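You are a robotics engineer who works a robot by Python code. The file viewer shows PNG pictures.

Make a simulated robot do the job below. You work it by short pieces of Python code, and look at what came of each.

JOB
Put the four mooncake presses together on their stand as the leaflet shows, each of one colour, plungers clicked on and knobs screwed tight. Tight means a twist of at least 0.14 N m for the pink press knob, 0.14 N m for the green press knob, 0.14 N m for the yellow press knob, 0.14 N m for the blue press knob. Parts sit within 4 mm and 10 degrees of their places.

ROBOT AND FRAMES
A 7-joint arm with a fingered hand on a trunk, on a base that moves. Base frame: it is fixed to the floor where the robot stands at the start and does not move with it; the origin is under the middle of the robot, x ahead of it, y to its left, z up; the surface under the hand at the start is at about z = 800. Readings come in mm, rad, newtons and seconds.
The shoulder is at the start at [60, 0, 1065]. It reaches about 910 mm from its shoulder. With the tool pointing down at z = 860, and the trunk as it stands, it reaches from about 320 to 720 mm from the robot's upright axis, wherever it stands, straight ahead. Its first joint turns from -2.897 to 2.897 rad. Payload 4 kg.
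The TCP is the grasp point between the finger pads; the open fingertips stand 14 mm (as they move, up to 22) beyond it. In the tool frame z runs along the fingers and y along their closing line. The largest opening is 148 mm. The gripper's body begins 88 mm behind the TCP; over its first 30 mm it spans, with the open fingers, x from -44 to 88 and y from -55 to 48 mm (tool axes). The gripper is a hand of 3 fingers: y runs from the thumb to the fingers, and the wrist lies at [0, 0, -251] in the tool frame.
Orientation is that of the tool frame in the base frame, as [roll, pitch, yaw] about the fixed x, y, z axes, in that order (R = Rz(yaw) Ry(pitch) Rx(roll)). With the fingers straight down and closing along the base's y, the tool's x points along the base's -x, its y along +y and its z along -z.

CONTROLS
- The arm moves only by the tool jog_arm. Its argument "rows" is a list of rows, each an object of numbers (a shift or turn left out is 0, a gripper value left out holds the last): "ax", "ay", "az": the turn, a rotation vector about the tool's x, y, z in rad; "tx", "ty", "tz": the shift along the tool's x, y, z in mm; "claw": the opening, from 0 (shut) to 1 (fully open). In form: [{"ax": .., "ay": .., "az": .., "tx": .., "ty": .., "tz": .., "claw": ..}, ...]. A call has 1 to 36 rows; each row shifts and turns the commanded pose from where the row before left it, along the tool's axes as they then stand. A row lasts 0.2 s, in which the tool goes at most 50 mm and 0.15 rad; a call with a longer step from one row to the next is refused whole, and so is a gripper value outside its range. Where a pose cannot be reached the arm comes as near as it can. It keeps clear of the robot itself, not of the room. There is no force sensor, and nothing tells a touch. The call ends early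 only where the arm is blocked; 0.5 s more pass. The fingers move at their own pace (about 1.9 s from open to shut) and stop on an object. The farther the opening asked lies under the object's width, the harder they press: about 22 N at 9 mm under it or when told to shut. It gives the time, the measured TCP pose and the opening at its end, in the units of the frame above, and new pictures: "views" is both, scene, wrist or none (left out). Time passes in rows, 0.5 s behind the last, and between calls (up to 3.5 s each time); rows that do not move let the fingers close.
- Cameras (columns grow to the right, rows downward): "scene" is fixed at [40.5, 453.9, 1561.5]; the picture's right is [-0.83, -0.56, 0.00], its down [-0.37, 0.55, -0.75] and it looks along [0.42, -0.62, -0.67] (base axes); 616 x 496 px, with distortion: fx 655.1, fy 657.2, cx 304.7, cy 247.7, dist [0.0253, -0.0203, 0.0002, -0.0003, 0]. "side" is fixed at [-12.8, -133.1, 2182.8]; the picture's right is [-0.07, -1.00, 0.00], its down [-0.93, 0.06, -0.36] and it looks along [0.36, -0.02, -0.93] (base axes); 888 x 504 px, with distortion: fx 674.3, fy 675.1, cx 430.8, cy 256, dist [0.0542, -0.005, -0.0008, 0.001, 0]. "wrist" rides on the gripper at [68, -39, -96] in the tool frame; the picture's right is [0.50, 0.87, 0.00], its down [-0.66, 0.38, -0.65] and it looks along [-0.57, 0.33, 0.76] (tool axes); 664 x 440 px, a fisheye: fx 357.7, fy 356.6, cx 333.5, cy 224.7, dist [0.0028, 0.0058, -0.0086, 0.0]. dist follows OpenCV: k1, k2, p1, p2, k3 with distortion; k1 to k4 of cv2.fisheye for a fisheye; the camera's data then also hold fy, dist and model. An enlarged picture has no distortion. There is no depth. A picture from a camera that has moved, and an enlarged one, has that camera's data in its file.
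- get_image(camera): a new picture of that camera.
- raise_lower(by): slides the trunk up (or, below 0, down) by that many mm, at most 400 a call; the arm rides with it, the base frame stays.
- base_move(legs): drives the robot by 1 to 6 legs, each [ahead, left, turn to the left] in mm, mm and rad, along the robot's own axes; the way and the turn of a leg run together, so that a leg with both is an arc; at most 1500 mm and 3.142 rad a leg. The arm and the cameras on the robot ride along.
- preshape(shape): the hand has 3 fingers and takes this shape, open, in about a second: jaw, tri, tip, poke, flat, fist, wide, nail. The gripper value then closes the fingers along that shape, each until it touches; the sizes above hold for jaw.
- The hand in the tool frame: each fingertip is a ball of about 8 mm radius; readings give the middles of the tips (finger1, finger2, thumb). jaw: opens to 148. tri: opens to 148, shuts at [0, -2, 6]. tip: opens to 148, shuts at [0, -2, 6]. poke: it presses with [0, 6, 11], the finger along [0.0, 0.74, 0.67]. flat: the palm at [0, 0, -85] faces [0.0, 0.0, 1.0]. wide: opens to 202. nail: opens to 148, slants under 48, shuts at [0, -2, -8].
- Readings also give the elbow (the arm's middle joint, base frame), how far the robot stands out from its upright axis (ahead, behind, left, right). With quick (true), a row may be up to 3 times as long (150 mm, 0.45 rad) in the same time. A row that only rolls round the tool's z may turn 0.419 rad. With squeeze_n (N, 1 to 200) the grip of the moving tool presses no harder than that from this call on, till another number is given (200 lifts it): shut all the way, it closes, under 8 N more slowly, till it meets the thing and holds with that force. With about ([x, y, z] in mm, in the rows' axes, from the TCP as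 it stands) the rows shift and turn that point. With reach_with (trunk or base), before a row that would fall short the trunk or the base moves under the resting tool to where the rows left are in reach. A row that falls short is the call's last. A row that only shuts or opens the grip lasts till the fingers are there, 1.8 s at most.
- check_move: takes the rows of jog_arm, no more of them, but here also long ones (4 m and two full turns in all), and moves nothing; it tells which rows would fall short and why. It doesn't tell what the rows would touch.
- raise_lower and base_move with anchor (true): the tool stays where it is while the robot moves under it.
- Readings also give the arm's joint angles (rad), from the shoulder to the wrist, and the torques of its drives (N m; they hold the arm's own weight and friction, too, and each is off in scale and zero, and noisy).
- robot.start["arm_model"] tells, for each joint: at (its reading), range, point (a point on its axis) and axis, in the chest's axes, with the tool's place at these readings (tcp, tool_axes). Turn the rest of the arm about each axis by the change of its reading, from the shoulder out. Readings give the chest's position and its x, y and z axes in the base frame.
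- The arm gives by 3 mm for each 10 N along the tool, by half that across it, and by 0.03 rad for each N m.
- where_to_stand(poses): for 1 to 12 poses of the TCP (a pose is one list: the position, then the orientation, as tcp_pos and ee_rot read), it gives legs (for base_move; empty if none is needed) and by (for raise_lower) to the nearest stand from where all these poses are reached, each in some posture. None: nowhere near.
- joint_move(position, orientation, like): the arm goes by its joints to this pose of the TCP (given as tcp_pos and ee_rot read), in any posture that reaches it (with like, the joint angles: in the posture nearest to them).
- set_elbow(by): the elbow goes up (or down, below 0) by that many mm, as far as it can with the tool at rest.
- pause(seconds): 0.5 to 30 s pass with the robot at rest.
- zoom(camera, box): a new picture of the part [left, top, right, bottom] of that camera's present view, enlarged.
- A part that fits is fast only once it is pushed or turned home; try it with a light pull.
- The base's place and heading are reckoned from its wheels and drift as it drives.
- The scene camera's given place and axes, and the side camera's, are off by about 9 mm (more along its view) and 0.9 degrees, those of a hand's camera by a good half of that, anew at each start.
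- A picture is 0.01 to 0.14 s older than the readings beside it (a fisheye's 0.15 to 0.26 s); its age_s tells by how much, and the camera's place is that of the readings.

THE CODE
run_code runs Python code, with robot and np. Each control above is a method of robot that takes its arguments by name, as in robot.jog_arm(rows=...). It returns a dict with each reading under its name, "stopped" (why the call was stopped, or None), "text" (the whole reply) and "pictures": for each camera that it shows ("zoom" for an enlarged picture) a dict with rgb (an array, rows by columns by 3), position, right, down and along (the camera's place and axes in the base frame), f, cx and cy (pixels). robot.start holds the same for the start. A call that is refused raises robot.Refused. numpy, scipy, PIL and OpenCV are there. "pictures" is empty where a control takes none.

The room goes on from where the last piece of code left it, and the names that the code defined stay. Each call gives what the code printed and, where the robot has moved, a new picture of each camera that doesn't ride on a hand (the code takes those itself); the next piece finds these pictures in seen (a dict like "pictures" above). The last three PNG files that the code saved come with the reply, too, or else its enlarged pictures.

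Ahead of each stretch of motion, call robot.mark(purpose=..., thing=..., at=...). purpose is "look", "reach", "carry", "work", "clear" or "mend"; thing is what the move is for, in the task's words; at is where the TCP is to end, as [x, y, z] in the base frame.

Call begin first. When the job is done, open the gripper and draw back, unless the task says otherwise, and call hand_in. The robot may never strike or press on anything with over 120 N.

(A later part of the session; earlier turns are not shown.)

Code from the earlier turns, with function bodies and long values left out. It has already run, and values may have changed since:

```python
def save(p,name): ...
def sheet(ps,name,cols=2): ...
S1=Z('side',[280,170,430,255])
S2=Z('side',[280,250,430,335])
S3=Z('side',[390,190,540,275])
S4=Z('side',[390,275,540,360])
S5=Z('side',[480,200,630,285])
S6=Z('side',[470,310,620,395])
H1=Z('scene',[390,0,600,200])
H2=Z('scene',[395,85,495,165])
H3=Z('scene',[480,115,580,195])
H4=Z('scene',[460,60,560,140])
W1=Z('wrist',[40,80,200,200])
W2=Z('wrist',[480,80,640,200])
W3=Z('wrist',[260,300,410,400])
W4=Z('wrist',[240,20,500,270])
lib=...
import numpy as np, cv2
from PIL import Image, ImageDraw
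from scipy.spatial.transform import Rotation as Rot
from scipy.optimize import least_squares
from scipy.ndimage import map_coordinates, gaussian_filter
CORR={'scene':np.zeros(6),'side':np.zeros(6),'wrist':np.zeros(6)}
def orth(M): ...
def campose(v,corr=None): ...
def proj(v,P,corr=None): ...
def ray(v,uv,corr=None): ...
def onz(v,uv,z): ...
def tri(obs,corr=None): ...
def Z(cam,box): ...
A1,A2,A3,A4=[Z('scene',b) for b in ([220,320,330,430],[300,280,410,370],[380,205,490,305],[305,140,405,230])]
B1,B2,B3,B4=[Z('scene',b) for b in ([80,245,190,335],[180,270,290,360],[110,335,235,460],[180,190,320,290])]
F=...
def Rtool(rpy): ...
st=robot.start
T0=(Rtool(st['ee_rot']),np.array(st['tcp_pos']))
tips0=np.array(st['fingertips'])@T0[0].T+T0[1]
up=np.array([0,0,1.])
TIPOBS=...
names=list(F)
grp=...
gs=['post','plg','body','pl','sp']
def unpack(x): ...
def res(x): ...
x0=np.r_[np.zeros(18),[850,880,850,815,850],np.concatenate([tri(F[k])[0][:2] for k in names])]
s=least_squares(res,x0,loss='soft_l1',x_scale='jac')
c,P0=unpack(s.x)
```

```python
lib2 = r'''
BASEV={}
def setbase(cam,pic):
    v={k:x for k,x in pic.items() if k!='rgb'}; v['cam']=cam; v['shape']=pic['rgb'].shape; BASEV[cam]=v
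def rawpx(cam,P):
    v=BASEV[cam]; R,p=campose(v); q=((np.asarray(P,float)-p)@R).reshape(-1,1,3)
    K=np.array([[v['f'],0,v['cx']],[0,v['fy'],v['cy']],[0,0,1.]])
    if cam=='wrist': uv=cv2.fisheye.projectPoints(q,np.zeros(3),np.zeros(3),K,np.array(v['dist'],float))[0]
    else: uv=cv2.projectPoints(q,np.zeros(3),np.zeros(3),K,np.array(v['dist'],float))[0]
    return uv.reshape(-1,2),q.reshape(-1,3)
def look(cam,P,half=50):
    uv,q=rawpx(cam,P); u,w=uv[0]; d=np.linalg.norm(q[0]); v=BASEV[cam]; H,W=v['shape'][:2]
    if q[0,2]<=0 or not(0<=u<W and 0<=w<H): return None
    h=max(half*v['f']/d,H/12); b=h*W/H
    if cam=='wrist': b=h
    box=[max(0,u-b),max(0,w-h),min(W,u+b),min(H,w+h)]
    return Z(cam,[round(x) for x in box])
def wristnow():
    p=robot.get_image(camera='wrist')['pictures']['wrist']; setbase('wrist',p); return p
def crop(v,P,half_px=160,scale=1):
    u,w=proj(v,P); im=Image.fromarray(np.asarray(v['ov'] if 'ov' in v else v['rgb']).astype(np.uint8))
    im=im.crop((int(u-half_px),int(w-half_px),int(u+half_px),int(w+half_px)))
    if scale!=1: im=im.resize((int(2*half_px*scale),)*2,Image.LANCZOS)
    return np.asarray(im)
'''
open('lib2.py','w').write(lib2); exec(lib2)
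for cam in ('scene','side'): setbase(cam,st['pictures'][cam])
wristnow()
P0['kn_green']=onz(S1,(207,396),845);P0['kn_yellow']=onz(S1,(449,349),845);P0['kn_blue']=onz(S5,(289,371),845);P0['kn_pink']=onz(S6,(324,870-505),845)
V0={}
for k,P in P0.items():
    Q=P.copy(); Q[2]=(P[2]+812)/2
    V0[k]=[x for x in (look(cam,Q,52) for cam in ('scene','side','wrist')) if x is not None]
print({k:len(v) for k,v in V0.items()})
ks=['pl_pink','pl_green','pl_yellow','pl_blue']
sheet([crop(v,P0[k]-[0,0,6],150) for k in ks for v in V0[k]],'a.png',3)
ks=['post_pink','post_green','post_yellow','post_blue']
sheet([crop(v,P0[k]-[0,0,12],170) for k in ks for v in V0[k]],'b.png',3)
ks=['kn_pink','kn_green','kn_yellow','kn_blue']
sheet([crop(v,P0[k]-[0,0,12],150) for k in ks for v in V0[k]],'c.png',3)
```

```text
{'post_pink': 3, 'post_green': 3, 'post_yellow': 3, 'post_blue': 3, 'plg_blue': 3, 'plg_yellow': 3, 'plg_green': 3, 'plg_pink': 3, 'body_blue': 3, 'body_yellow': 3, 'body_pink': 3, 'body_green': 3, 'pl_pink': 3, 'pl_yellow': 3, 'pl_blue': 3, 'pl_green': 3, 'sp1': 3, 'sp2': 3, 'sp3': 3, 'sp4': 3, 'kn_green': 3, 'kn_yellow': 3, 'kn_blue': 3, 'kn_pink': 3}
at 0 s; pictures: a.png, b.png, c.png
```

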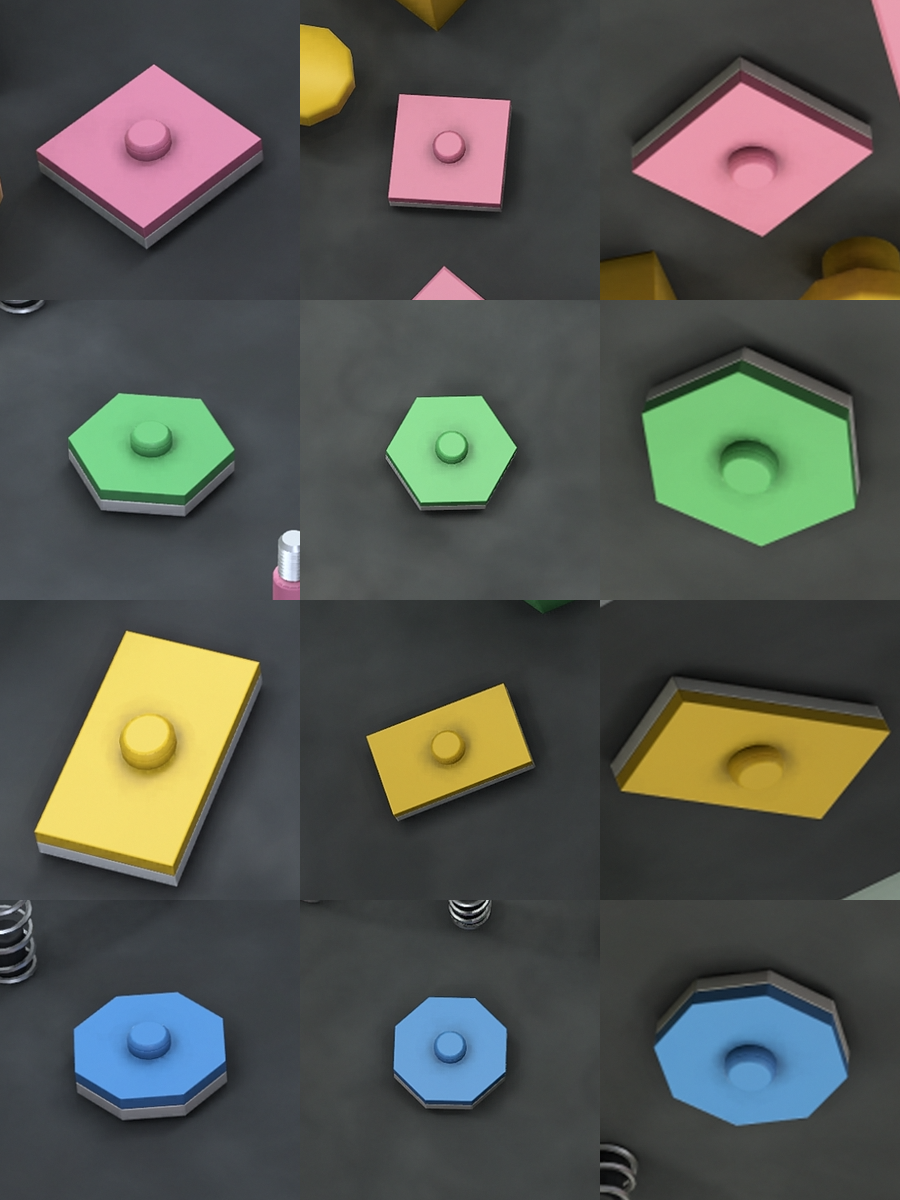

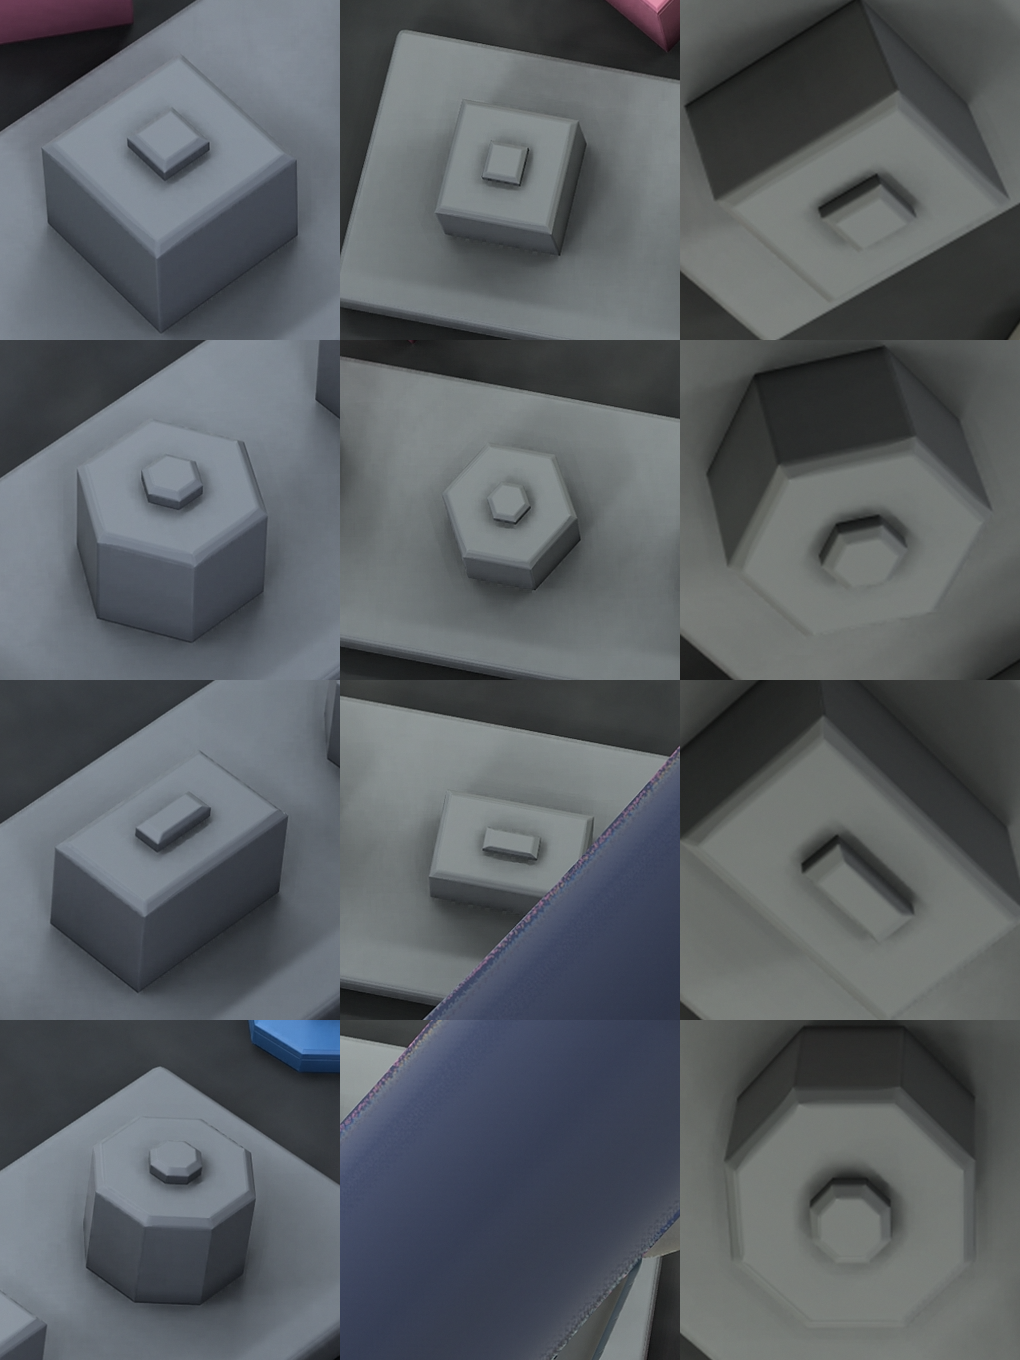

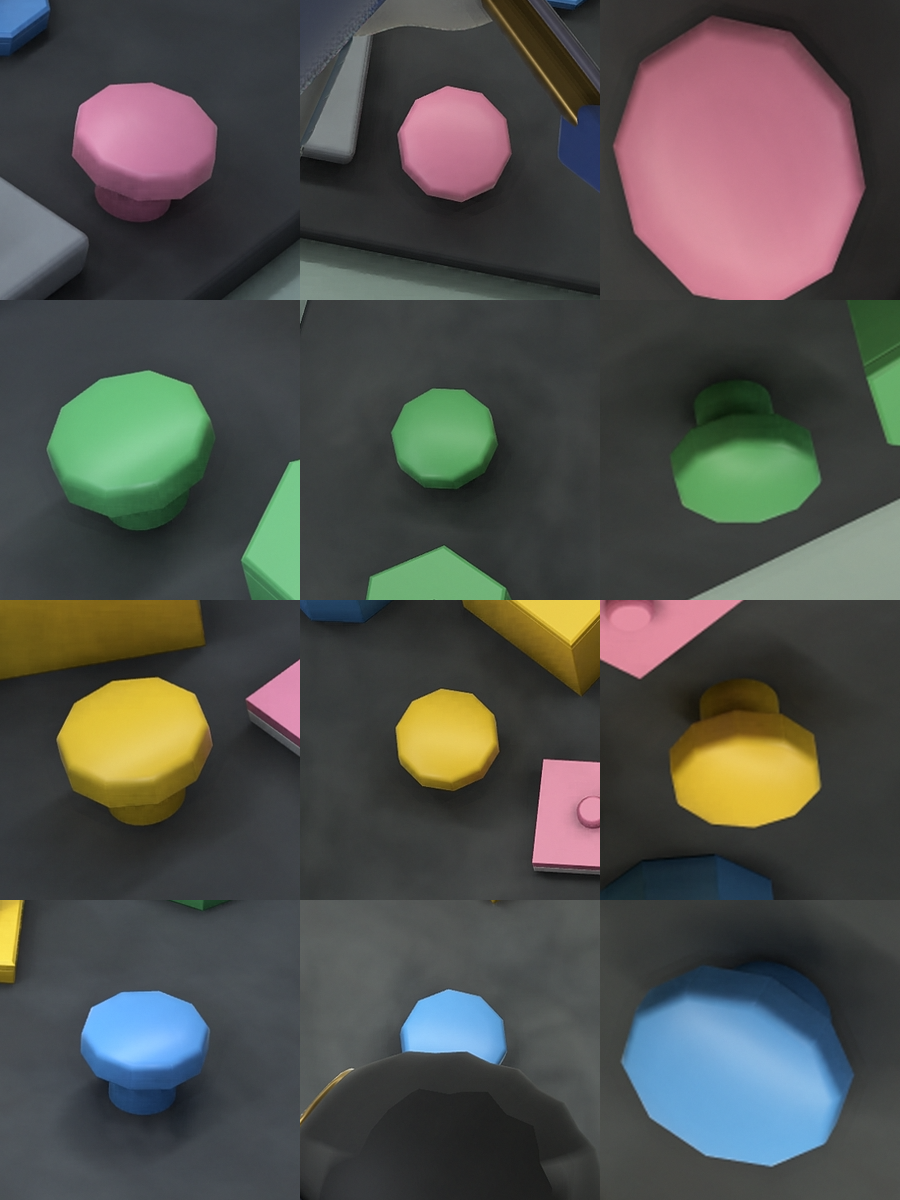

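```python
lib3 = r'''
COLS=['pink','green','yellow','blue']
NS={'pink':4,'green':6,'yellow':4,'blue':8}
SYM={'pink':90,'green':60,'yellow':180,'blue':45}
def ngon(n,a):
    t=(np.arange(n)+.5)*2*np.pi/n; return np.stack([np.cos(t),np.sin(t)],1)*a/np.cos(np.pi/n)
def poly(col,p,pre,d=0):
    a=p[pre+col]+d
    if col=='yellow':
        b=p[pre+'yellowb']+d; return np.array([[a,b],[-a,b],[-a,-b],[a,-b]])
    return ngon(NS[col],a)
def ring(xy,z): return np.c_[xy,np.full(len(xy),z)]
def circ(r,z,n=24): 
    t=np.arange(n)*2*np.pi/n; return ring(np.stack([np.cos(t),np.sin(t)],1)*r,z)
def comps(name,p):
    # list of (vertices, kind): 's' used+occluder, 'f' used only, 'o' occluder only
    kind,col=(name.split('_')+[''])[:2]
    if kind=='pl':
        q=poly(col,p,'a_'); h=p['h_pl']
        return [(np.r_[ring(q,0),ring(q,h)],'f'),(ring(q,h),'f')]
    if kind=='plg':
        q=poly(col,p,'g_'); q2=poly(col,p,'g_',-.8); h=p['h_plg']
        return [(np.r_[ring(q,0),ring(q,h-.8),ring(q2,h)],'f'),
                (np.r_[circ(p['r_rod'],h),circ(p['r_rod'],p['h_rod']-1),circ(p['r_rod']-1,p['h_rod'])],'s'),
                (np.r_[circ(p['r_stud'],p['h_rod']),circ(p['r_stud'],p['h_stud']-.8),circ(p['r_stud']-.8,p['h_stud'])],'s')]
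    if kind=='body':
        q=poly(col,p,'b_'); q2=poly(col,p,'b_',-1); h=p['h_body']
        hole=ngon(NS[col],p['hole_'+col])
        return [(np.r_[ring(q,0),ring(q,h-1),ring(q2,h)],'f'),(ring(hole,h),'f')]
    if kind=='post':
        q=poly(col,p,'p_'); h=p['h_post']; k=poly(col,p,'k_'); k2=poly(col,p,'k_',-1.5)
        return [(np.r_[ring(q,0),ring(q,h-p['c_post'])],'f'),(ring(q,h-p['c_post']),'f'),(np.r_[ring(k,h),ring(k,h+p['h_key']-1.5),ring(k2,h+p['h_key'])],'f')]
    if kind=='kn':
        return [(np.r_[ring(ngon(10,p['r_kn']),p['z_kn1']),ring(ngon(10,p['r_kn']),p['z_kn2']),ring(ngon(10,p['r_kn']-p['c_kn']),p['z_kn1']-p['c_kn']),ring(ngon(10,p['r_kn']-p['c_kn']),p['z_kn2']+p['c_kn'])],'s'),
                (np.r_[circ(p['r_neck'],0),circ(p['r_neck'],p['z_kn1'])],'f')]
    if kind.startswith('sp'):
        return [(np.r_[circ(p['r_sp'],0.5),circ(p['r_sp'],p['h_sp']-.5)],'f')]
def pose(name,p):
    if name.startswith('post'):
        i=COLS.index(name.split('_')[1]); yaw=p['stand.yaw']; R=Rot.from_euler('z',yaw,degrees=True)
        t=np.array([p['stand.x'],p['stand.y'],p['zmat']+p['h_base']])+R.apply([(i-1.5)*p['pitch'],0,0])
        return Rot.from_euler('z',yaw+{'green':30,'blue':0}.get(name.split('_')[1],0),degrees=True).as_matrix(),t
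    R=(Rot.from_rotvec(np.radians([p.get(name+'.rx',0),p.get(name+'.ry',0),0]))*Rot.from_euler('z',p[name+'.yaw'],degrees=True)).as_matrix()
    return R,np.array([p[name+'.x'],p[name+'.y'],p['zmat']+p.get(name+'.dz',0)])
def world(name,p):
    R,t=pose(name,p); return [(V@R.T+t,k) for V,k in comps(name,p)]
def getcorr(p):
    return {c:np.array([p[c+str(i)] for i in range(6)]) for c in ('scene','side','wrist')}
def setdp(v,p):
    if 'pid' in v: v['dp']=np.array([p.get('dp%s_%d'%(v['pid'],i),0.) for i in range(6)])
def findedges(v,name,p,rng=6,step=5,thr=3.,maskf=None):
    if 'sm' not in v: v['sm']=gaussian_filter(np.sqrt(np.asarray(v['rgb'],np.float32)/255)*180,(0.8,0.8,0))
    setdp(v,p); im=v['sm']; H,W=im.shape[:2]; c=getcorr(p)
    cs=world(name,p); uv=[proj(v,V,c) for V,k in cs]
    hulls=[cv2.convexHull(u.astype(np.float32),returnPoints=False).ravel() for u in uv]
    out=[]; ss=np.arange(-rng,rng+.01,.5)
    for ci,(u,h) in enumerate(zip(uv,hulls)):
        if cs[ci][1]=='o': continue
        for i,j in zip(h,np.roll(h,-1)):
            a,b=u[i],u[j]; L=np.linalg.norm(b-a)
            if L<2: continue
            t=(b-a)/L; n=np.array([t[1],-t[0]]); m=max(1,int((L-6)/step))
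            for s in ([L/2] if m==1 else np.linspace(4,L-4,m)):
                q=a+t*s
                if not(rng+3<q[0]<W-rng-3 and rng+3<q[1]<H-rng-3): continue
                if any(cj!=ci and cs[cj][1] in 'so' and cv2.pointPolygonTest(uv[cj][hulls[cj]].astype(np.float32),(float(q[0]),float(q[1])),True)>-3 for cj in range(len(cs))): continue
                if maskf is not None and not maskf(v,q,n): continue
                pts=q+ss[:,None,None]*n+np.array([-1.5,0,1.5])[None,:,None]*t
                pr=np.stack([map_coordinates(im[...,k],[pts[...,1],pts[...,0]],order=1).mean(1) for k in range(3)],1)
                g=np.linalg.norm(np.gradient(pr,.5,axis=0),axis=1)
                w=g*np.exp(-.5*(ss/(rng*.8))**2); k=int(np.argmax(w))
                while 0<k<len(g)-1 and (g[k+1]>g[k] or g[k-1]>g[k]): k+= 1 if g[k+1]>g[k-1] else -1
                if k==0 or k==len(g)-1 or g[k]<thr: continue
                d=.5*(g[k-1]-g[k+1])/(g[k-1]-2*g[k]+g[k+1]-1e-9)
                out.append((ci,i,j,*(q+n*(ss[k]+.5*d))))
    return np.array(out).reshape(-1,5)
def edgeres(v,name,p,E,c=None,cs=None):
    if len(E)==0: return np.zeros(0)
    setdp(v,p); c=c or getcorr(p); cs=cs or world(name,p)
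    off=np.cumsum([0]+[len(V) for V,k in cs]); U=proj(v,np.concatenate([V for V,k in cs]),c)
    o=off[E[:,0].astype(int)]; a=U[o+E[:,1].astype(int)]; b=U[o+E[:,2].astype(int)]
    t=b-a; t/=np.linalg.norm(t,axis=1,keepdims=True)+1e-9; d=E[:,3:]-a
    return d[:,0]*t[:,1]-d[:,1]*t[:,0]
def fit(p,pairs,free,rngs=(8,5,3),prior=None,extra=None,thr=3.,maskf=None,verbose=False,step=5,nfev=15):
    p=dict(p); prior=prior or {}
    for k in free: p.setdefault(k,0.)
    for rng in rngs:
        Es=[findedges(v,n,p,rng,step=step,thr=thr,maskf=maskf) for v,n in pairs]
        sc=max(rng/5,.6)
        def f(x):
            q=dict(p); q.update(zip(free,x)); c=getcorr(q); W={}
            r=[]
            for (v,n),E in zip(pairs,Es):
                if n not in W: W[n]=world(n,q)
                e=edgeres(v,n,q,E,c,W[n])/sc; r.append(np.sign(e)*np.sqrt(np.log1p(e*e)))
            r.append([(q[k]-m)/s for k,(m,s) in prior.items()])
            if extra: r.append(extra(q))
            return np.concatenate(r)
        s=least_squares(f,np.array([p[k] for k in free],float),x_scale='jac',max_nfev=nfev,diff_step=None)
        p.update(zip(free,s.x))
    info=[]
    for (v,n),E in zip(pairs,Es):
        e=edgeres(v,n,p,E); info.append((n,v['cam'],len(e),int((abs(e)<1).sum()),round(float(np.median(abs(e))),2) if len(e) else None))
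    if verbose: print(info)
    p['_info']=info; p['_J']=s.jac; p['_free']=list(free)
    return p
def overlay(v,names,p,half=170,scale=1,at=None,col=(255,0,0)):
    setdp(v,p); c=getcorr(p); S=2
    im=Image.fromarray(np.asarray(v['rgb']).astype(np.uint8)); 
    if isinstance(names,str): names=[names]
    if at is None: at=np.concatenate([V for V,k in world(names[0],p)]).mean(0)
    u0,w0=(proj(v,at,c)-half).astype(int)
    im=im.crop((u0,w0,u0+2*half,w0+2*half)).resize((int(2*half*scale),)*2,Image.LANCZOS); im=np.ascontiguousarray(np.asarray(im)).copy()
    for n in names:
        for V,k in world(n,p):
            u=((proj(v,V,c)-[u0,w0]+.5)*scale-.5).astype(np.float32); h=cv2.convexHull(u)
            cv2.polylines(im,[(h*16).astype(np.int32)],True,col,1,cv2.LINE_AA,4)
    return im
'''
open('lib3.py','w').write(lib3); exec(lib3)
# rough sizes and headings from hand-picked corners
def corners(v,uvs,z): 
    Q=np.array([onz(v,u,z) for u in uvs]); d=np.roll(Q,-1,0)-Q
    return Q.mean(0).round(1),np.linalg.norm(d,axis=1).round(1),np.degrees(np.arctan2(d[:,1],d[:,0])).round(1)
print('plp',corners(B2,[(157,107),(258,177),(150,260),(48,188)],822))
print('ply',corners(B3,[(413,312),(502,332),(445,470),(353,445)],822))
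print('plg',corners(S3,[(440,322),(504,321),(538,372),(508,427),(443,428),(410,377)],822))
print('plb',corners(S3,[(209,222),(256,222),(288,252),(288,293),(254,324),(208,324),(177,293),(177,252)],822))
print('bp',corners(S2,[(588,67),(690,151),(597,249),(496,163)],860))
print('by',corners(S1,[(520,96),(641,186),(573,259),(453,168)],860))
print('bg',corners(S2,[(206,29),(268,68),(257,143),(184,178),(121,133),(134,62)],860))
print('bb',corners(S1,[(311,65),(364,66),(399,101),(394,151),(353,185),(298,183),(263,144),(269,97)],860))
print('gp',corners(S4,[(265,55),(379,50),(385,157),(271,163)],822))
print('gy',corners(S5,[(281,168),(395,100),(443,163),(329,232)],822))
print('gg',corners(S5,[(548,198),(609,218),(625,276),(577,313),(514,295),(500,237)],822))
print('gb',corners(A3,[(300,152),(347,152),(385,172),(391,205),(357,234),(303,233),(266,211),(266,178)],822))
print('postp',corners(A1,[(340,127),(430,209),(324,282),(235,199)],855))
print('postp base',tri([(A1,(324,337)),(S2,(378,468))]),tri([(A1,(429,260)),(S2,(501,488))]))
print('body base',tri([(B2,(345,430)),(S2,(506,207))]),tri([(B2,(526,402)),(S2,(605,286))]))
print('plate base',tri([(B2,(150,278)),(S1,(534,482))]),tri([(B2,(150,260)),(S1,(533,475))]))
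```

```text
plp (array([564. , -46.9, 822. ]), array([41. , 40.2, 40.8, 40.7]), array([172.6,  83. ,  -6.8, -96.8]))
ply (array([422.7, 128.9, 822. ]), array([30.7, 51.2, 31. , 50.2]), array([-160.6,  109.3,   17.5,  -71. ]))
plg (array([ 523.6, -237.8,  822. ]), array([23.4, 23.4, 24.2, 23.5, 23. , 24.4]), array([ -92.9, -153.1,  148.2,   87.1,   26.7,  -31.3]))
plb (array([ 569.7, -152.6,  822. ]), array([17.4, 16.9, 16.4, 17.5, 16.8, 16.8, 16.4, 16.8]), array([ -93.9, -139.5,  176.1,  130.8,   86.1,   39.1,   -3.3,  -48. ]))
bp (array([469.8, -45.3, 860. ]), array([48.3, 47.8, 48.1, 47.4]), array([-134.5,  135. ,   45.1,  -44.7]))
by (array([646.7, -34.8, 860. ]), array([58.6, 37.8, 58.2, 37.6]), array([-132.8,  137. ,   47. ,  -42.4]))
bg (array([499.8,  93.5, 860. ]), array([27.2, 28.2, 27.9, 28.6, 26.8, 27.6]), array([-126.7,  171.8,  113.8,   50.5,   -9.5,  -67. ]))
bb (array([673.8,  43.4, 860. ]), array([19.6, 19.9, 20.5, 19.9, 20.2, 21. , 19.3, 19.8]), array([ -95.2, -140.6,  173.8,  130.1,   83.7,   37.1,   -6.9,  -52. ]))
gp (array([ 437.8, -177.4,  822. ]), array([40.8, 40.1, 40.4, 40.4]), array([-91.2, 178.7,  89.3,  -0.8]))
gy (array([ 572.2, -397. ,  822. ]), array([51.3, 30.1, 51.2, 30.3]), array([ -61.6, -151.5,  118.5,   28.7]))
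gg (array([ 531.5, -465. ,  822. ]), array([23.1, 23.2, 23.4, 23.3, 23.1, 24.2]), array([-114.1, -173.9,  124.2,   68.6,    4.9,  -54.1]))
gb (array([ 327.8, -367.1,  822. ]), array([15.9, 15.3, 16.7, 19.7, 17.7, 15.3, 16.8, 18.8]), array([-146.5,  171. ,  121.4,   80.3,   31.9,  -11.7,  -63.9, -101.3]))
postp (array([386.3,   7.5, 855. ]), array([40.9, 39.6, 40.1, 40.2]), array([ 165.3,   74.5,  -13.9, -104.4]))
postp base (array([370.39262906,  34.87329665, 833.59016059]), array([0.11, 0.11])) (array([361.84126677,  -6.98380354, 829.61805108]), array([0.42, 0.42]))
body base (array([468.90432056, -10.46725907, 816.73594715]), array([0.31, 0.31])) (array([436.73623782, -44.89848452, 815.25153863]), array([0.23, 0.23]))
plate base (array([545.0552553 , -22.82879348, 816.63133658]), array([0.4, 0.4])) (array([544.6559894 , -23.22327995, 823.858642  ]), array([0.17, 0.17]))
at 0 s; pictures: none, as the robot has not moved
```

```python
p={}
for cam in CORR:
    for i in range(6): p[cam+str(i)]=CORR[cam][i]
p.update(zmat=815.5,h_pl=7.3,h_plg=7,h_body=45,h_base=15,h_post=27,c_post=1.5,h_key=4,pitch=88.6,r_rod=5,r_stud=4,h_rod=53,h_stud=63,
 r_kn=17.5,z_kn1=19,z_kn2=24,c_kn=2.5,r_neck=9,r_sp=8,h_sp=39)
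for c_ in COLS:
    p['a_'+c_]=20.2;p['g_'+c_]=20.2;p['b_'+c_]=24;p['p_'+c_]=20.2;p['k_'+c_]=7;p['hole_'+c_]=5.7
p.update(a_yellow=25.3,a_yellowb=15.2,g_yellow=25.3,g_yellowb=15.2,b_yellow=29.2,b_yellowb=19,p_yellow=25.3,p_yellowb=15.2,k_yellow=10,k_yellowb=4.5)
yaw0=dict(pl_pink=-7,pl_yellow=109,pl_green=-3,pl_blue=-4,body_pink=45.2,body_yellow=47,body_green=22,body_blue=-6,plg_pink=-1,plg_yellow=118.5,plg_green=36,plg_blue=33)
for k,P in P0.items():
    if k.startswith('post'): continue
    p[k+'.x'],p[k+'.y']=P[:2]; p[k+'.yaw']=yaw0.get(k,0)
m=np.mean([P0['post_'+c_] for c_ in COLS],0); p['stand.x'],p['stand.y']=m[:2]; p['stand.yaw']=-104.7
BAD={('post_blue','side'),('plg_blue','side'),('plg_green','wrist'),('body_yellow','wrist'),('plg_yellow','wrist'),('post_yellow','side')}
def pairs_of(ks,V=None): return [(v,k) for k in ks for v in (V or V0)[k] if V is not None or (k,v['cam']) not in BAD]
xy=lambda k:[k+'.x',k+'.y',k+'.yaw']
ks=['pl_'+c_ for c_ in COLS]
p=fit(p,pairs_of(ks),sum([xy(k) for k in ks],[])+['zmat','h_pl']+['a_'+c_ for c_ in COLS+['yellowb']],verbose=True)
ks=['body_'+c_ for c_ in COLS]
p=fit(p,pairs_of(ks),sum([xy(k) for k in ks],[])+['h_body']+['b_'+c_ for c_ in COLS+['yellowb']]+['hole_'+c_ for c_ in COLS],verbose=True)
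ks=['plg_'+c_ for c_ in COLS]
p=fit(p,pairs_of(ks),sum([xy(k) for k in ks],[])+['h_plg','r_rod','r_stud','h_rod','h_stud']+['g_'+c_ for c_ in COLS+['yellowb']],verbose=True)
ks=['post_'+c_ for c_ in COLS]
p=fit(p,pairs_of(ks),xy('stand')+['pitch','h_base','h_post','h_key']+['p_'+c_ for c_ in COLS+['yellowb']]+['k_'+c_ for c_ in COLS+['yellowb']],verbose=True,thr=1.5)
def show(p,pat=None): print({k:round(float(x),2) for k,x in p.items() if not k.startswith('_') and (pat is None or any(s in k for s in pat))})
show(p)
sheet([overlay(v,k,p,170) for v,k in pairs_of(ks)],'a.png',4)
ks=['plg_'+c_ for c_ in COLS]
sheet([overlay(v,k,p,170) for v,k in pairs_of(ks)],'b.png',3)
```

```text
[('pl_pink', 'scene', 214, 214, 0.2), ('pl_pink', 'side', 162, 145, 0.31), ('pl_pink', 'wrist', 223, 158, 0.81), ('pl_green', 'scene', 150, 147, 0.58), ('pl_green', 'side', 134, 49, 1.12), ('pl_green', 'wrist', 231, 231, 0.23), ('pl_yellow', 'scene', 281, 280, 0.18), ('pl_yellow', 'side', 174, 157, 0.15), ('pl_yellow', 'wrist', 236, 1, 2.04), ('pl_blue', 'scene', 149, 149, 0.31), ('pl_blue', 'side', 113, 99, 0.63), ('pl_blue', 'wrist', 183, 179, 0.42)]
[('body_pink', 'scene', 167, 159, 0.19), ('body_pink', 'side', 134, 86, 0.58), ('body_pink', 'wrist', 235, 159, 0.59), ('body_green', 'scene', 175, 117, 0.68), ('body_green', 'side', 105, 85, 0.5), ('body_green', 'wrist', 172, 111, 0.51), ('body_yellow', 'scene', 198, 151, 0.16), ('body_yellow', 'side', 132, 130, 0.27), ('body_blue', 'scene', 158, 127, 0.21), ('body_blue', 'side', 94, 85, 0.16), ('body_blue', 'wrist', 107, 48, 1.05)]
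[('plg_pink', 'scene', 170, 120, 0.62), ('plg_pink', 'side', 117, 80, 0.82), ('plg_pink', 'wrist', 223, 183, 0.31), ('plg_green', 'scene', 114, 82, 0.49), ('plg_green', 'side', 93, 60, 0.79), ('plg_yellow', 'scene', 140, 100, 0.52), ('plg_yellow', 'side', 91, 86, 0.43), ('plg_blue', 'scene', 143, 100, 0.53), ('plg_blue', 'wrist', 172, 152, 0.29)]
[('post_pink', 'scene', 273, 171, 0.26), ('post_pink', 'side', 195, 112, 0.79), ('post_pink', 'wrist', 317, 258, 0.4), ('post_green', 'scene', 221, 102, 1.16), ('post_green', 'side', 156, 78, 1.0), ('post_green', 'wrist', 259, 133, 0.78), ('post_yellow', 'scene', 256, 100, 1.19), ('post_yellow', 'wrist', 416, 336, 0.52), ('post_blue', 'scene', 179, 67, 1.15), ('post_blue', 'wrist', 308, 269, 0.38)]
{'scene0': -0.0, 'scene1': -0.0, 'scene2': 0.01, 'scene3': 0.14, 'scene4': -7.06, 'scene5': 16.14, 'side0': 0.0, 'side1': -0.01, 'side2': -0.0, 'side3': 0.52, 'side4': -2.85, 'side5': 9.86, 'wrist0': -0.01, 'wrist1': -0.0, 'wrist2': -0.0, 'wrist3': 0.03, 'wrist4': -3.66, 'wrist5': -3.39, 'zmat': 816.36, 'h_pl': 7.79, 'h_plg': 6.61, 'h_body': 44.08, 'h_base': 12.3, 'h_post': 29.28, 'c_post': 1.5, 'h_key': 5.44, 'pitch': 88.9, 'r_rod': 5.06, 'r_stud': 3.85, 'h_rod': 50.8, 'h_stud': 62.16, 'r_kn': 17.5, 'z_kn1': 19.0, 'z_kn2': 24.0, 'c_kn': 2.5, 'r_neck': 9.0, 'r_sp': 8.0, 'h_sp': 39.0, 'a_pink': 20.27, 'g_pink': 20.47, 'b_pink': 24.0, 'p_pink': 19.91, 'k_pink': 5.92, 'hole_pink': 6.03, 'a_green': 20.31, 'g_green': 20.03, 'b_green': 24.04, 'p_green': 20.03, 'k_green': 6.13, 'hole_green': 6.08, 'a_yellow': 25.18, 'g_yellow': 25.49, 'b_yellow': 28.96, 'p_yellow': 24.89, 'k_yellow': 8.65, 'hole_yellow': 6.05, 'a_blue': 20.28, 'g_blue': 20.42, 'b_blue': 24.05, 'p_blue': 20.25, 'k_blue': 6.36, 'hole_blue': 6.02, 'a_yellowb': 15.32, 'g_yellowb':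 15.08, 'b_yellowb': 19.31, 'p_yellowb': 15.34, 'k_yellowb': 3.61, 'plg_blue.x': 327.35, 'plg_blue.y': -367.44, 'plg_blue.yaw': 31.88, 'plg_yellow.x': 572.71, 'plg_yellow.y': -396.97, 'plg_yellow.yaw': 117.88, 'plg_green.x': 531.63, 'plg_green.y': -465.0, 'plg_green.yaw': 35.08, 'plg_pink.x': 438.15, 'plg_pink.y': -176.96, 'plg_pink.yaw': -1.04, 'body_blue.x': 674.33, 'body_blue.y': 43.68, 'body_blue.yaw': -7.13, 'body_yellow.x': 647.36, 'body_yellow.y': -34.29, 'body_yellow.yaw': 47.02, 'body_pink.x': 470.38, 'body_pink.y': -44.94, 'body_pink.yaw': 45.27, 'body_green.x': 500.08, 'body_green.y': 93.84, 'body_green.yaw': 22.82, 'pl_pink.x': 563.22, 'pl_pink.y': -45.75, 'pl_pink.yaw': -7.49, 'pl_yellow.x': 422.03, 'pl_yellow.y': 129.72, 'pl_yellow.yaw': 108.77, 'pl_blue.x': 569.48, 'pl_blue.y': -151.98, 'pl_blue.yaw': -5.39, 'pl_green.x': 523.82, 'pl_green.y': -237.33, 'pl_green.yaw': -2.56, 'sp1.x': 642.52, 'sp1.y': -106.12, 'sp1.yaw': 0.0, 'sp2.x': 627.78, 'sp2.y': -163.2, 'sp2.yaw': 0.0, 'sp3.x': 613.04, 'sp3.y': -220.59, 'sp3.yaw': 0.0, 'sp4.x': 597.74, 'sp4.y': -277.8, 'sp4.yaw': 0.0, 'kn_green.x': 574.68, 'kn_green.y': 91.8, 'kn_green.yaw': 0.0, 'kn_yellow.x': 587.24, 'kn_yellow.y': 3.92, 'kn_yellow.yaw': 0.0, 'kn_blue.x': 485.24, 'kn_blue.y': -356.99, 'kn_blue.yaw': 0.0, 'kn_pink.x': 256.76, 'kn_pink.y': -322.16, 'kn_pink.yaw': 0.0, 'stand.x': 352.89, 'stand.y': -120.8, 'stand.yaw': -104.67}
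at 0 s; pictures: a.png, b.png
```

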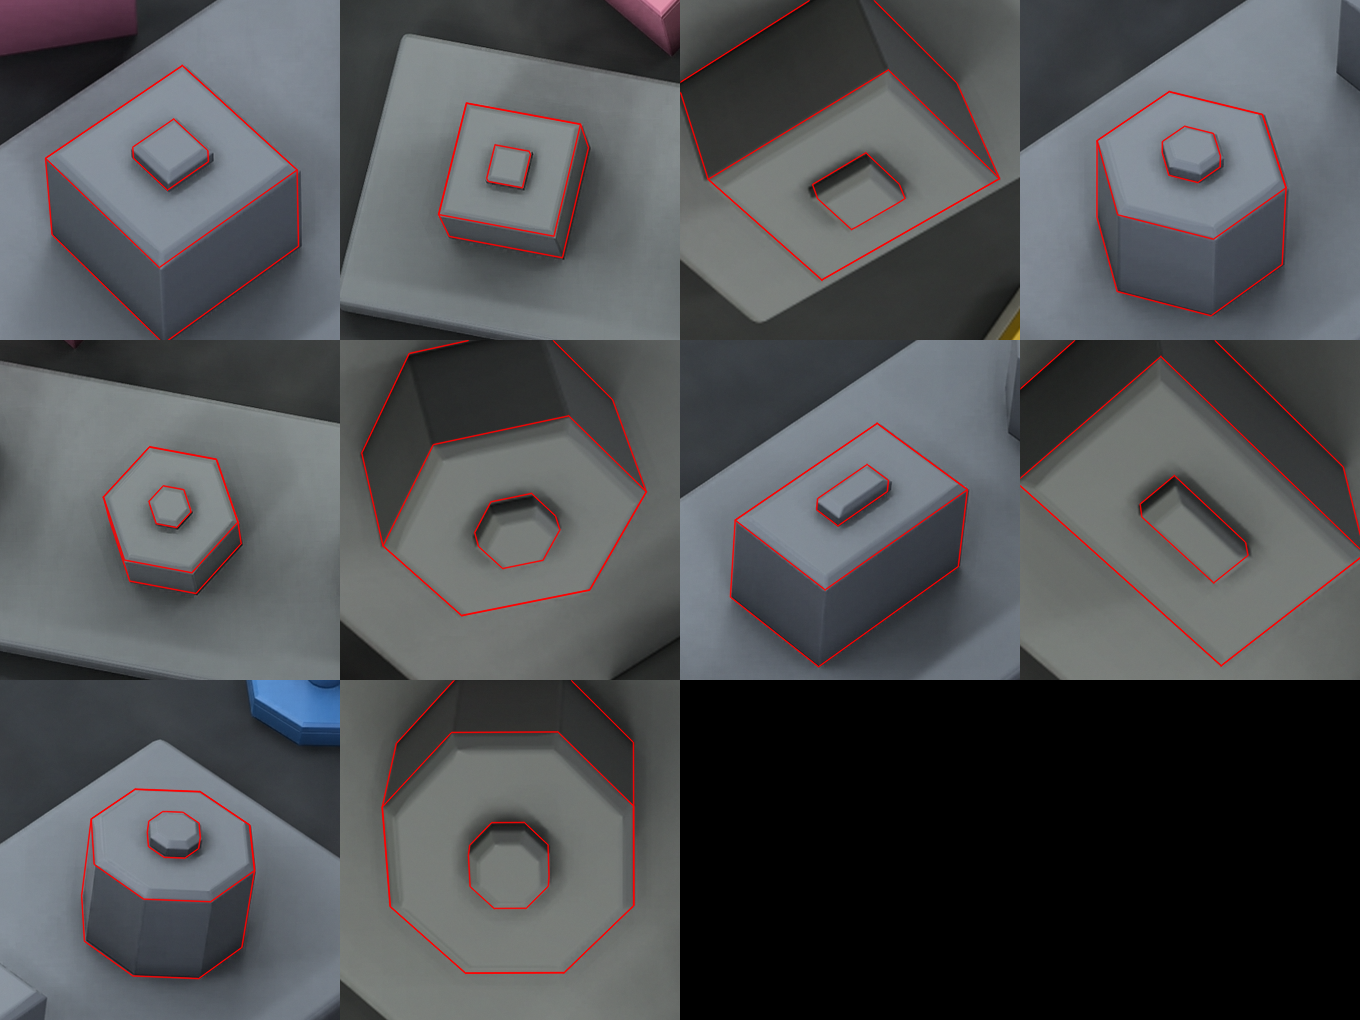

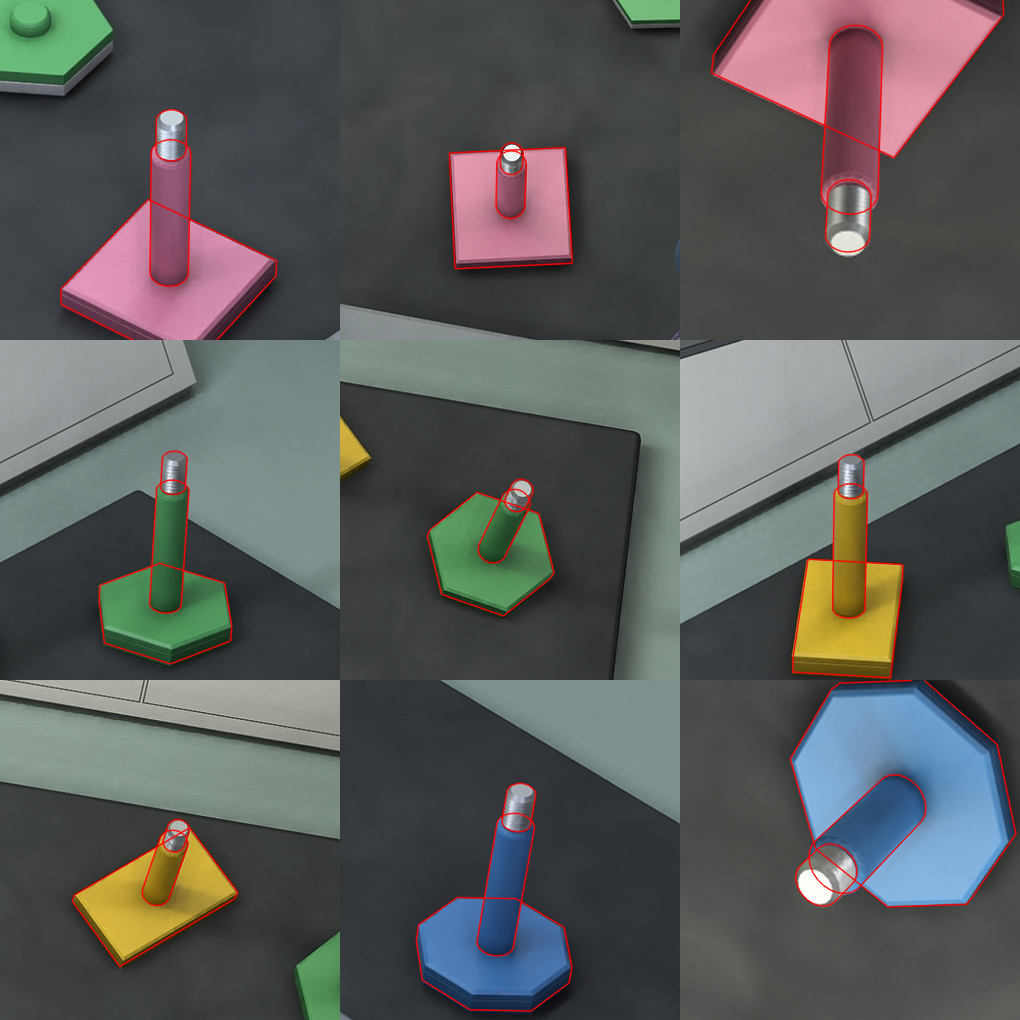

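```python
import time
t0=time.time()
ks=['kn_'+c_ for c_ in COLS]
BAD|={('kn_blue','side')}
for k in ks:
    best=None
    for y in (0,9,18,27):
        q=dict(p); q[k+'.yaw']=y
        q=fit(q,pairs_of([k]),xy(k)+['z_kn1','z_kn2','r_kn'],rngs=(12,6,3))
        sc=sum(i[3] for i in q['_info'])
        if best is None or sc>best[0]: best=(sc,q)
    q=best[1]; print(k,best[0],[round(q[x],1) for x in xy(k)+['z_kn1','z_kn2','r_kn']])
    for x in xy(k): p[x]=q[x]
    for x in ['z_kn1','z_kn2','r_kn']: p[x]=q[x]
p=fit(p,pairs_of(ks),sum([xy(k) for k in ks],[])+['z_kn1','z_kn2','r_kn','c_kn','r_neck'],verbose=True)
show(p,['kn','neck'])
sheet([overlay(v,k,p,150) for v,k in pairs_of(ks)],'a.png',4)
sp=['sp1','sp2','sp3','sp4']
sheet([overlay(v,k,p,110,1.5) for v,k in pairs_of(sp)],'b.png',3)
print(time.time()-t0)
```

```text
kn_pink 233 [np.float64(258.9), np.float64(-322.5), np.float64(20.0), np.float64(14.9), np.float64(22.5), np.float64(17.9)]
kn_green 150 [np.float64(578.8), np.float64(93.5), np.float64(-6.6), np.float64(14.5), np.float64(22.4), np.float64(17.8)]
kn_yellow 150 [np.float64(591.2), np.float64(5.0), np.float64(22.3), np.float64(14.8), np.float64(22.6), np.float64(17.8)]
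kn_blue 157 [np.float64(487.9), np.float64(-357.7), np.float64(18.2), np.float64(15.2), np.float64(22.9), np.float64(17.8)]
[('kn_pink', 'scene', 77, 71, 0.24), ('kn_pink', 'side', 50, 20, 1.7), ('kn_pink', 'wrist', 149, 149, 0.08), ('kn_green', 'scene', 88, 84, 0.19), ('kn_green', 'side', 46, 46, 0.22), ('kn_green', 'wrist', 71, 23, 1.59), ('kn_yellow', 'scene', 81, 77, 0.22), ('kn_yellow', 'side', 46, 46, 0.32), ('kn_yellow', 'wrist', 78, 42, 0.95), ('kn_blue', 'scene', 65, 46, 0.68), ('kn_blue', 'wrist', 126, 119, 0.21)]
{'r_kn': 17.86, 'z_kn1': 14.94, 'z_kn2': 22.58, 'c_kn': 1.83, 'r_neck': 10.86, 'kn_green.x': 578.62, 'kn_green.y': 93.6, 'kn_green.yaw': -6.88, 'kn_yellow.x': 591.18, 'kn_yellow.y': 5.07, 'kn_yellow.yaw': 22.25, 'kn_blue.x': 488.15, 'kn_blue.y': -357.73, 'kn_blue.yaw': 18.21, 'kn_pink.x': 258.91, 'kn_pink.y': -322.51, 'kn_pink.yaw': 20.04}
13.625434398651123
at 0 s; pictures: a.png, b.png
```

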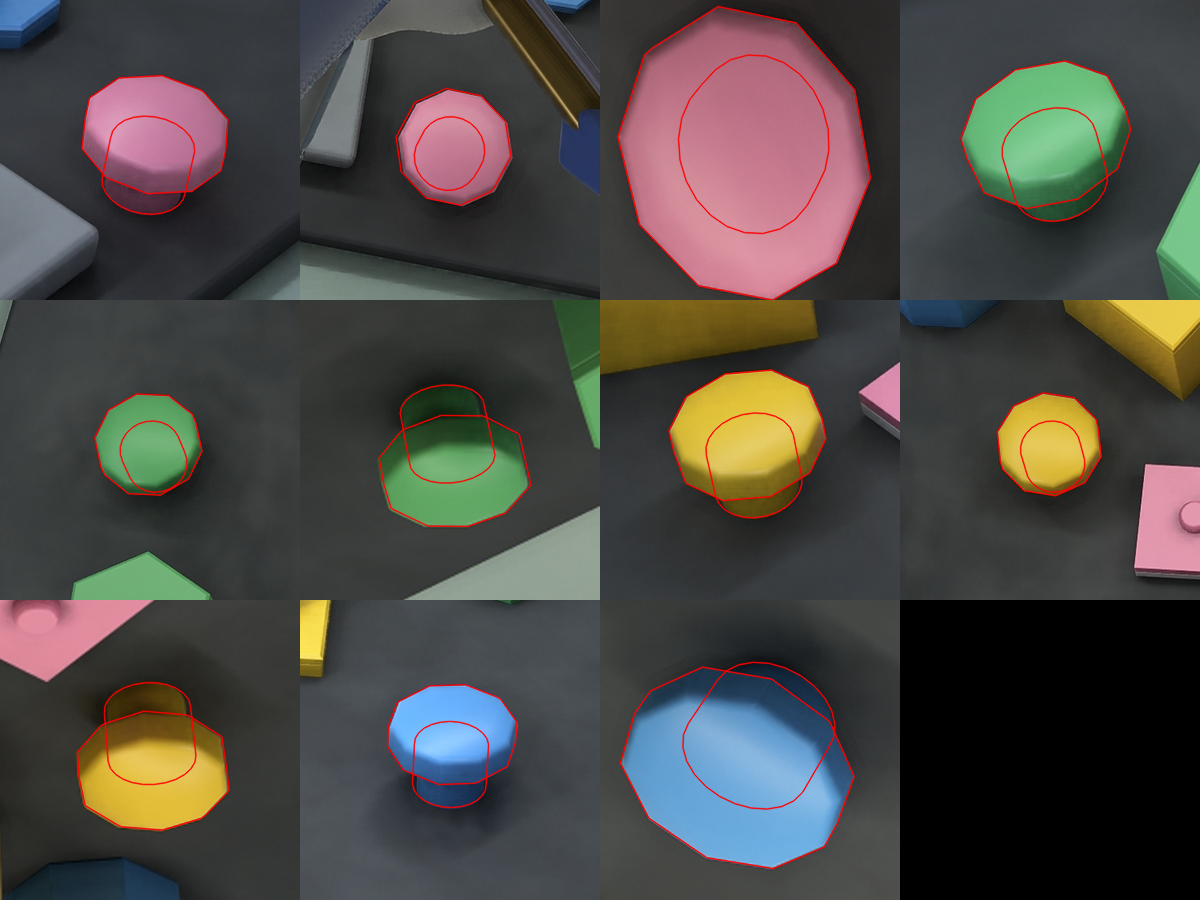

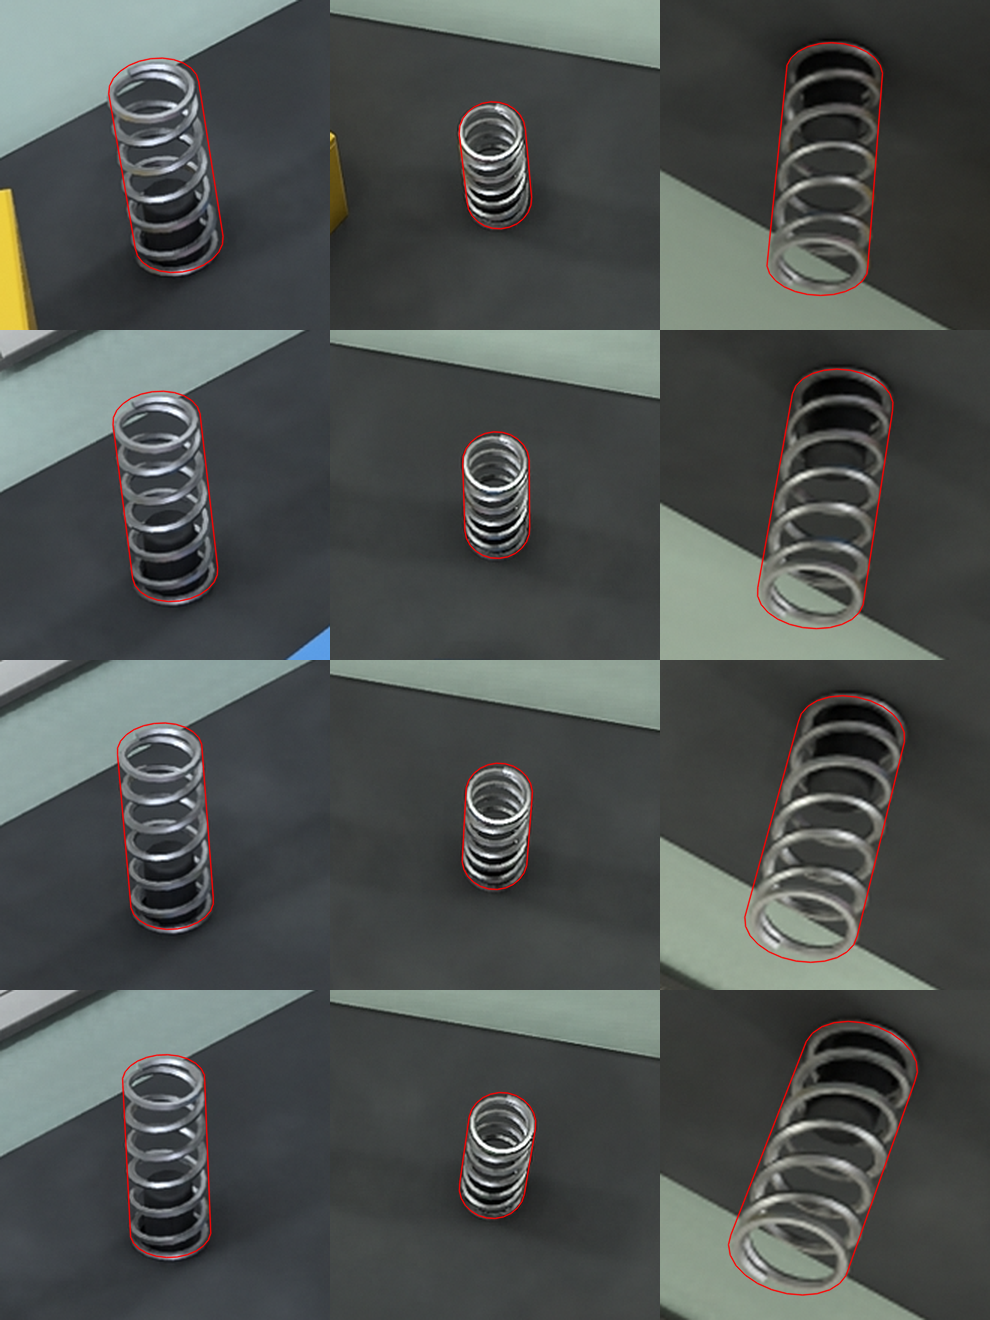

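```python
lib4 = r'''
def Rpsi(psi):
    a=np.radians(psi); y=np.array([np.cos(a),np.sin(a),0]); z=np.array([0,0,-1.]); return np.stack([np.cross(y,z),y,z],1)
def psi_of(R): return np.degrees(np.arctan2(R[1,1]+R[0,0]*-1,R[0,1]+R[1,0]))
def rounded(pts,rad):
    pts=[np.array(q,float) for q in pts]; out=[pts[0]]
    for i in range(1,len(pts)-1):
        a,b,c=pts[i-1:i+2]; r=rad[i-1] if hasattr(rad,'__len__') else rad
        la=np.linalg.norm((b-a)[:3]); lc=np.linalg.norm((c-b)[:3])
        fa=min(r/max(la,1e-6),.5 if i>1 else .9); fc=min(r/max(lc,1e-6),.5 if i<len(pts)-2 else .9)
        s=b+(a-b)*fa; e=b+(c-b)*fc
        out+=list(np.linspace(out[-1],s,20))[1:]
        for t in np.linspace(0,1,20)[1:]: out.append((1-t)**2*s+2*t*(1-t)*b+t*t*e)
    out+=list(np.linspace(out[-1],pts[-1],20))[1:]
    return np.array(out)
def sample(path,vmax=42,v0=10,v1=8,acc=13,wmax=8.,cmax=16.):
    # path columns: x y z psi width ; returns the poses of the rows
    d=np.diff(path,axis=0)
    ds=np.maximum.reduce([np.linalg.norm(d[:,:3],axis=1),abs(d[:,3])/wmax*vmax,abs(d[:,4])/cmax*vmax]); s=np.r_[0,np.cumsum(ds)]; L=s[-1]
    n=1
    while True:
        k=np.arange(n); v=np.minimum.reduce([np.full(n,vmax,float),v0+acc*k,v1+acc*k[::-1]])
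        if v.sum()>=L: break
        n+=1
    S=np.cumsum(v)/v.sum()*L
    return np.stack([np.interp(S,s,path[:,j]) for j in range(5)],1)
def torows(poses,start,tilt=None,claw=True):
    rows=[]; P,R=start
    for k,q in enumerate(poses):
        R2=Rpsi(q[3]); 
        if tilt is not None: R2=Rot.from_rotvec(tilt[k]).as_matrix()@R2
        t=R.T@(q[:3]-P); a=Rot.from_matrix(R.T@R2).as_rotvec()
        row=dict(tx=t[0],ty=t[1],tz=t[2],ax=a[0],ay=a[1],az=a[2])
        if claw: row['claw']=min(1,max(0,q[4]/148.))
        rows.append({k_:round(float(x),5) for k_,x in row.items()}); P,R=q[:3].copy(),R2
    return rows,(P,R)
def plan(wps,rad=40,tilt=None,**kw):
    cur=CMD['q']; pts=[cur]
    for w in wps:
        w=list(w)+[None]*(5-len(w)); pts.append(np.array([pts[-1][j] if w[j] is None else w[j] for j in range(5)],float))
    return sample(rounded(pts,rad),**kw)
def execute(poses,tilt=None,check=False,**kw):
    poses=np.array(poses,float)
    t1=CMD['tilt'] if tilt is None else np.array(tilt,float)
    tl=[CMD['tilt']+(t1-CMD['tilt'])*(k+1)/len(poses) for k in range(len(poses))]
    rows,end=torows(poses,(CMD['P'],CMD['R']),tl)
    if check: return robot.check_move(rows=rows)['text']
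    r=robot.jog_arm(rows=rows,**kw)
    CMD.update(q=poses[-1].copy(),P=end[0],R=end[1],tilt=t1); LOG.append((dict(CMD),r)); globals()['last']=r
    report(r); return r
def report(r):
    R=Rtool(r['ee_rot']); e=np.degrees(Rot.from_matrix(R@CMD['R'].T).as_rotvec())
    print('t',r['t'],'stopped',r['stopped'],'tcp',r['tcp_pos'],'err',(np.array(r['tcp_pos'])-CMD['P']).round(1),'roterr',e.round(2),'psi',round(psi_of(R),2),'w',r['grip_width'])
    print('   tips',r['fingertips'],'q',r['joint angles'],'tau',r['joint torques'],'chest',r['chest position'][2])
def go(wps,rad=40,tilt=None,check=False,squeeze_n=None,**kw):
    ex={} if squeeze_n is None else dict(squeeze_n=squeeze_n)
    return execute(plan(wps,rad,**kw),tilt=tilt,check=check,**ex)
def grip(w,squeeze_n=None,n=1):
    q=CMD['q'].copy(); q[4]=w
    ex={} if squeeze_n is None else dict(squeeze_n=squeeze_n)
    r=robot.jog_arm(rows=[{'claw':min(1,max(0,w/148.))}]*n,**ex); CMD['q']=q; LOG.append((dict(CMD),r)); globals()['last']=r; report(r); return r
'''
open('lib4.py','w').write(lib4); exec(lib4)
LOG=[]
CMD=dict(q=np.array([255.5,-263.8,1106.0,90,148]),P=np.array([255.5,-263.8,1106.0]),R=Rpsi(90),tilt=np.zeros(3))
print(psi_of(Rpsi(37)),psi_of(T0[0]))
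for c_ in COLS: print(c_,pose('post_'+c_,p)[1].round(1))
wp=[(523.8,-237.3,930,117.4,66),(523.8,-237.3,872,117.4,62)]
print(plan(wp,60).round(0))
print(go(wp,60,check=True))
def chk(pts):
    rows,_=torows(np.array([list(q)+[60] for q in pts],float),(CMD['P'],CMD['R'])); return robot.check_move(rows=rows)['text']
print(chk([(524,-237,836,117),(364,-78,880,105),(569,-152,836,130),(319,-250,880,120),(563,-46,836,82),(387,7,880,75),(422,130,836,109),(341,-164,880,75),(674,44,860,90),(573,-397,840,90),(532,-465,840,90),(259,-322,845,90),(319,-250,960,150),(319,-250,960,0),(319,-250,960,-120)]))
```

```text
37.0 90.03393957113181
pink [386.7   8.2 828.7]
green [364.1 -77.8 828.7]
yellow [ 341.6 -163.8  828.7]
blue [ 319.1 -249.8  828.7]
[[ 264. -263. 1101.   91.  146.]
 [ 282. -261. 1089.   93.  140.]
 [ 311. -258. 1070.   96.  131.]
 [ 345. -255. 1047.   99.  121.]
 [ 379. -252. 1025.  103.  110.]
 [ 413. -248. 1003.  106.  100.]
 [ 446. -245.  981.  109.   90.]
 [ 480. -242.  958.  113.   79.]
 [ 508. -239.  930.  116.   70.]
 [ 521. -238.  900.  117.   65.]
 [ 524. -237.  880.  117.   63.]
 [ 524. -237.  872.  117.   62.]]
every row is in reach
fingertips at the last pose, as now bent (base frame): [[442.0, -233.0, 866.0], [568.0, -168.0, 866.0], [561.0, -310.0, 866.0]]
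every row is in reach
fingertips at the last pose, as now bent (base frame): [[360.0, -321.0, 954.0], [237.0, -250.0, 954.0], [360.0, -179.0, 954.0]]
at 0 s; pictures: scene, side
```

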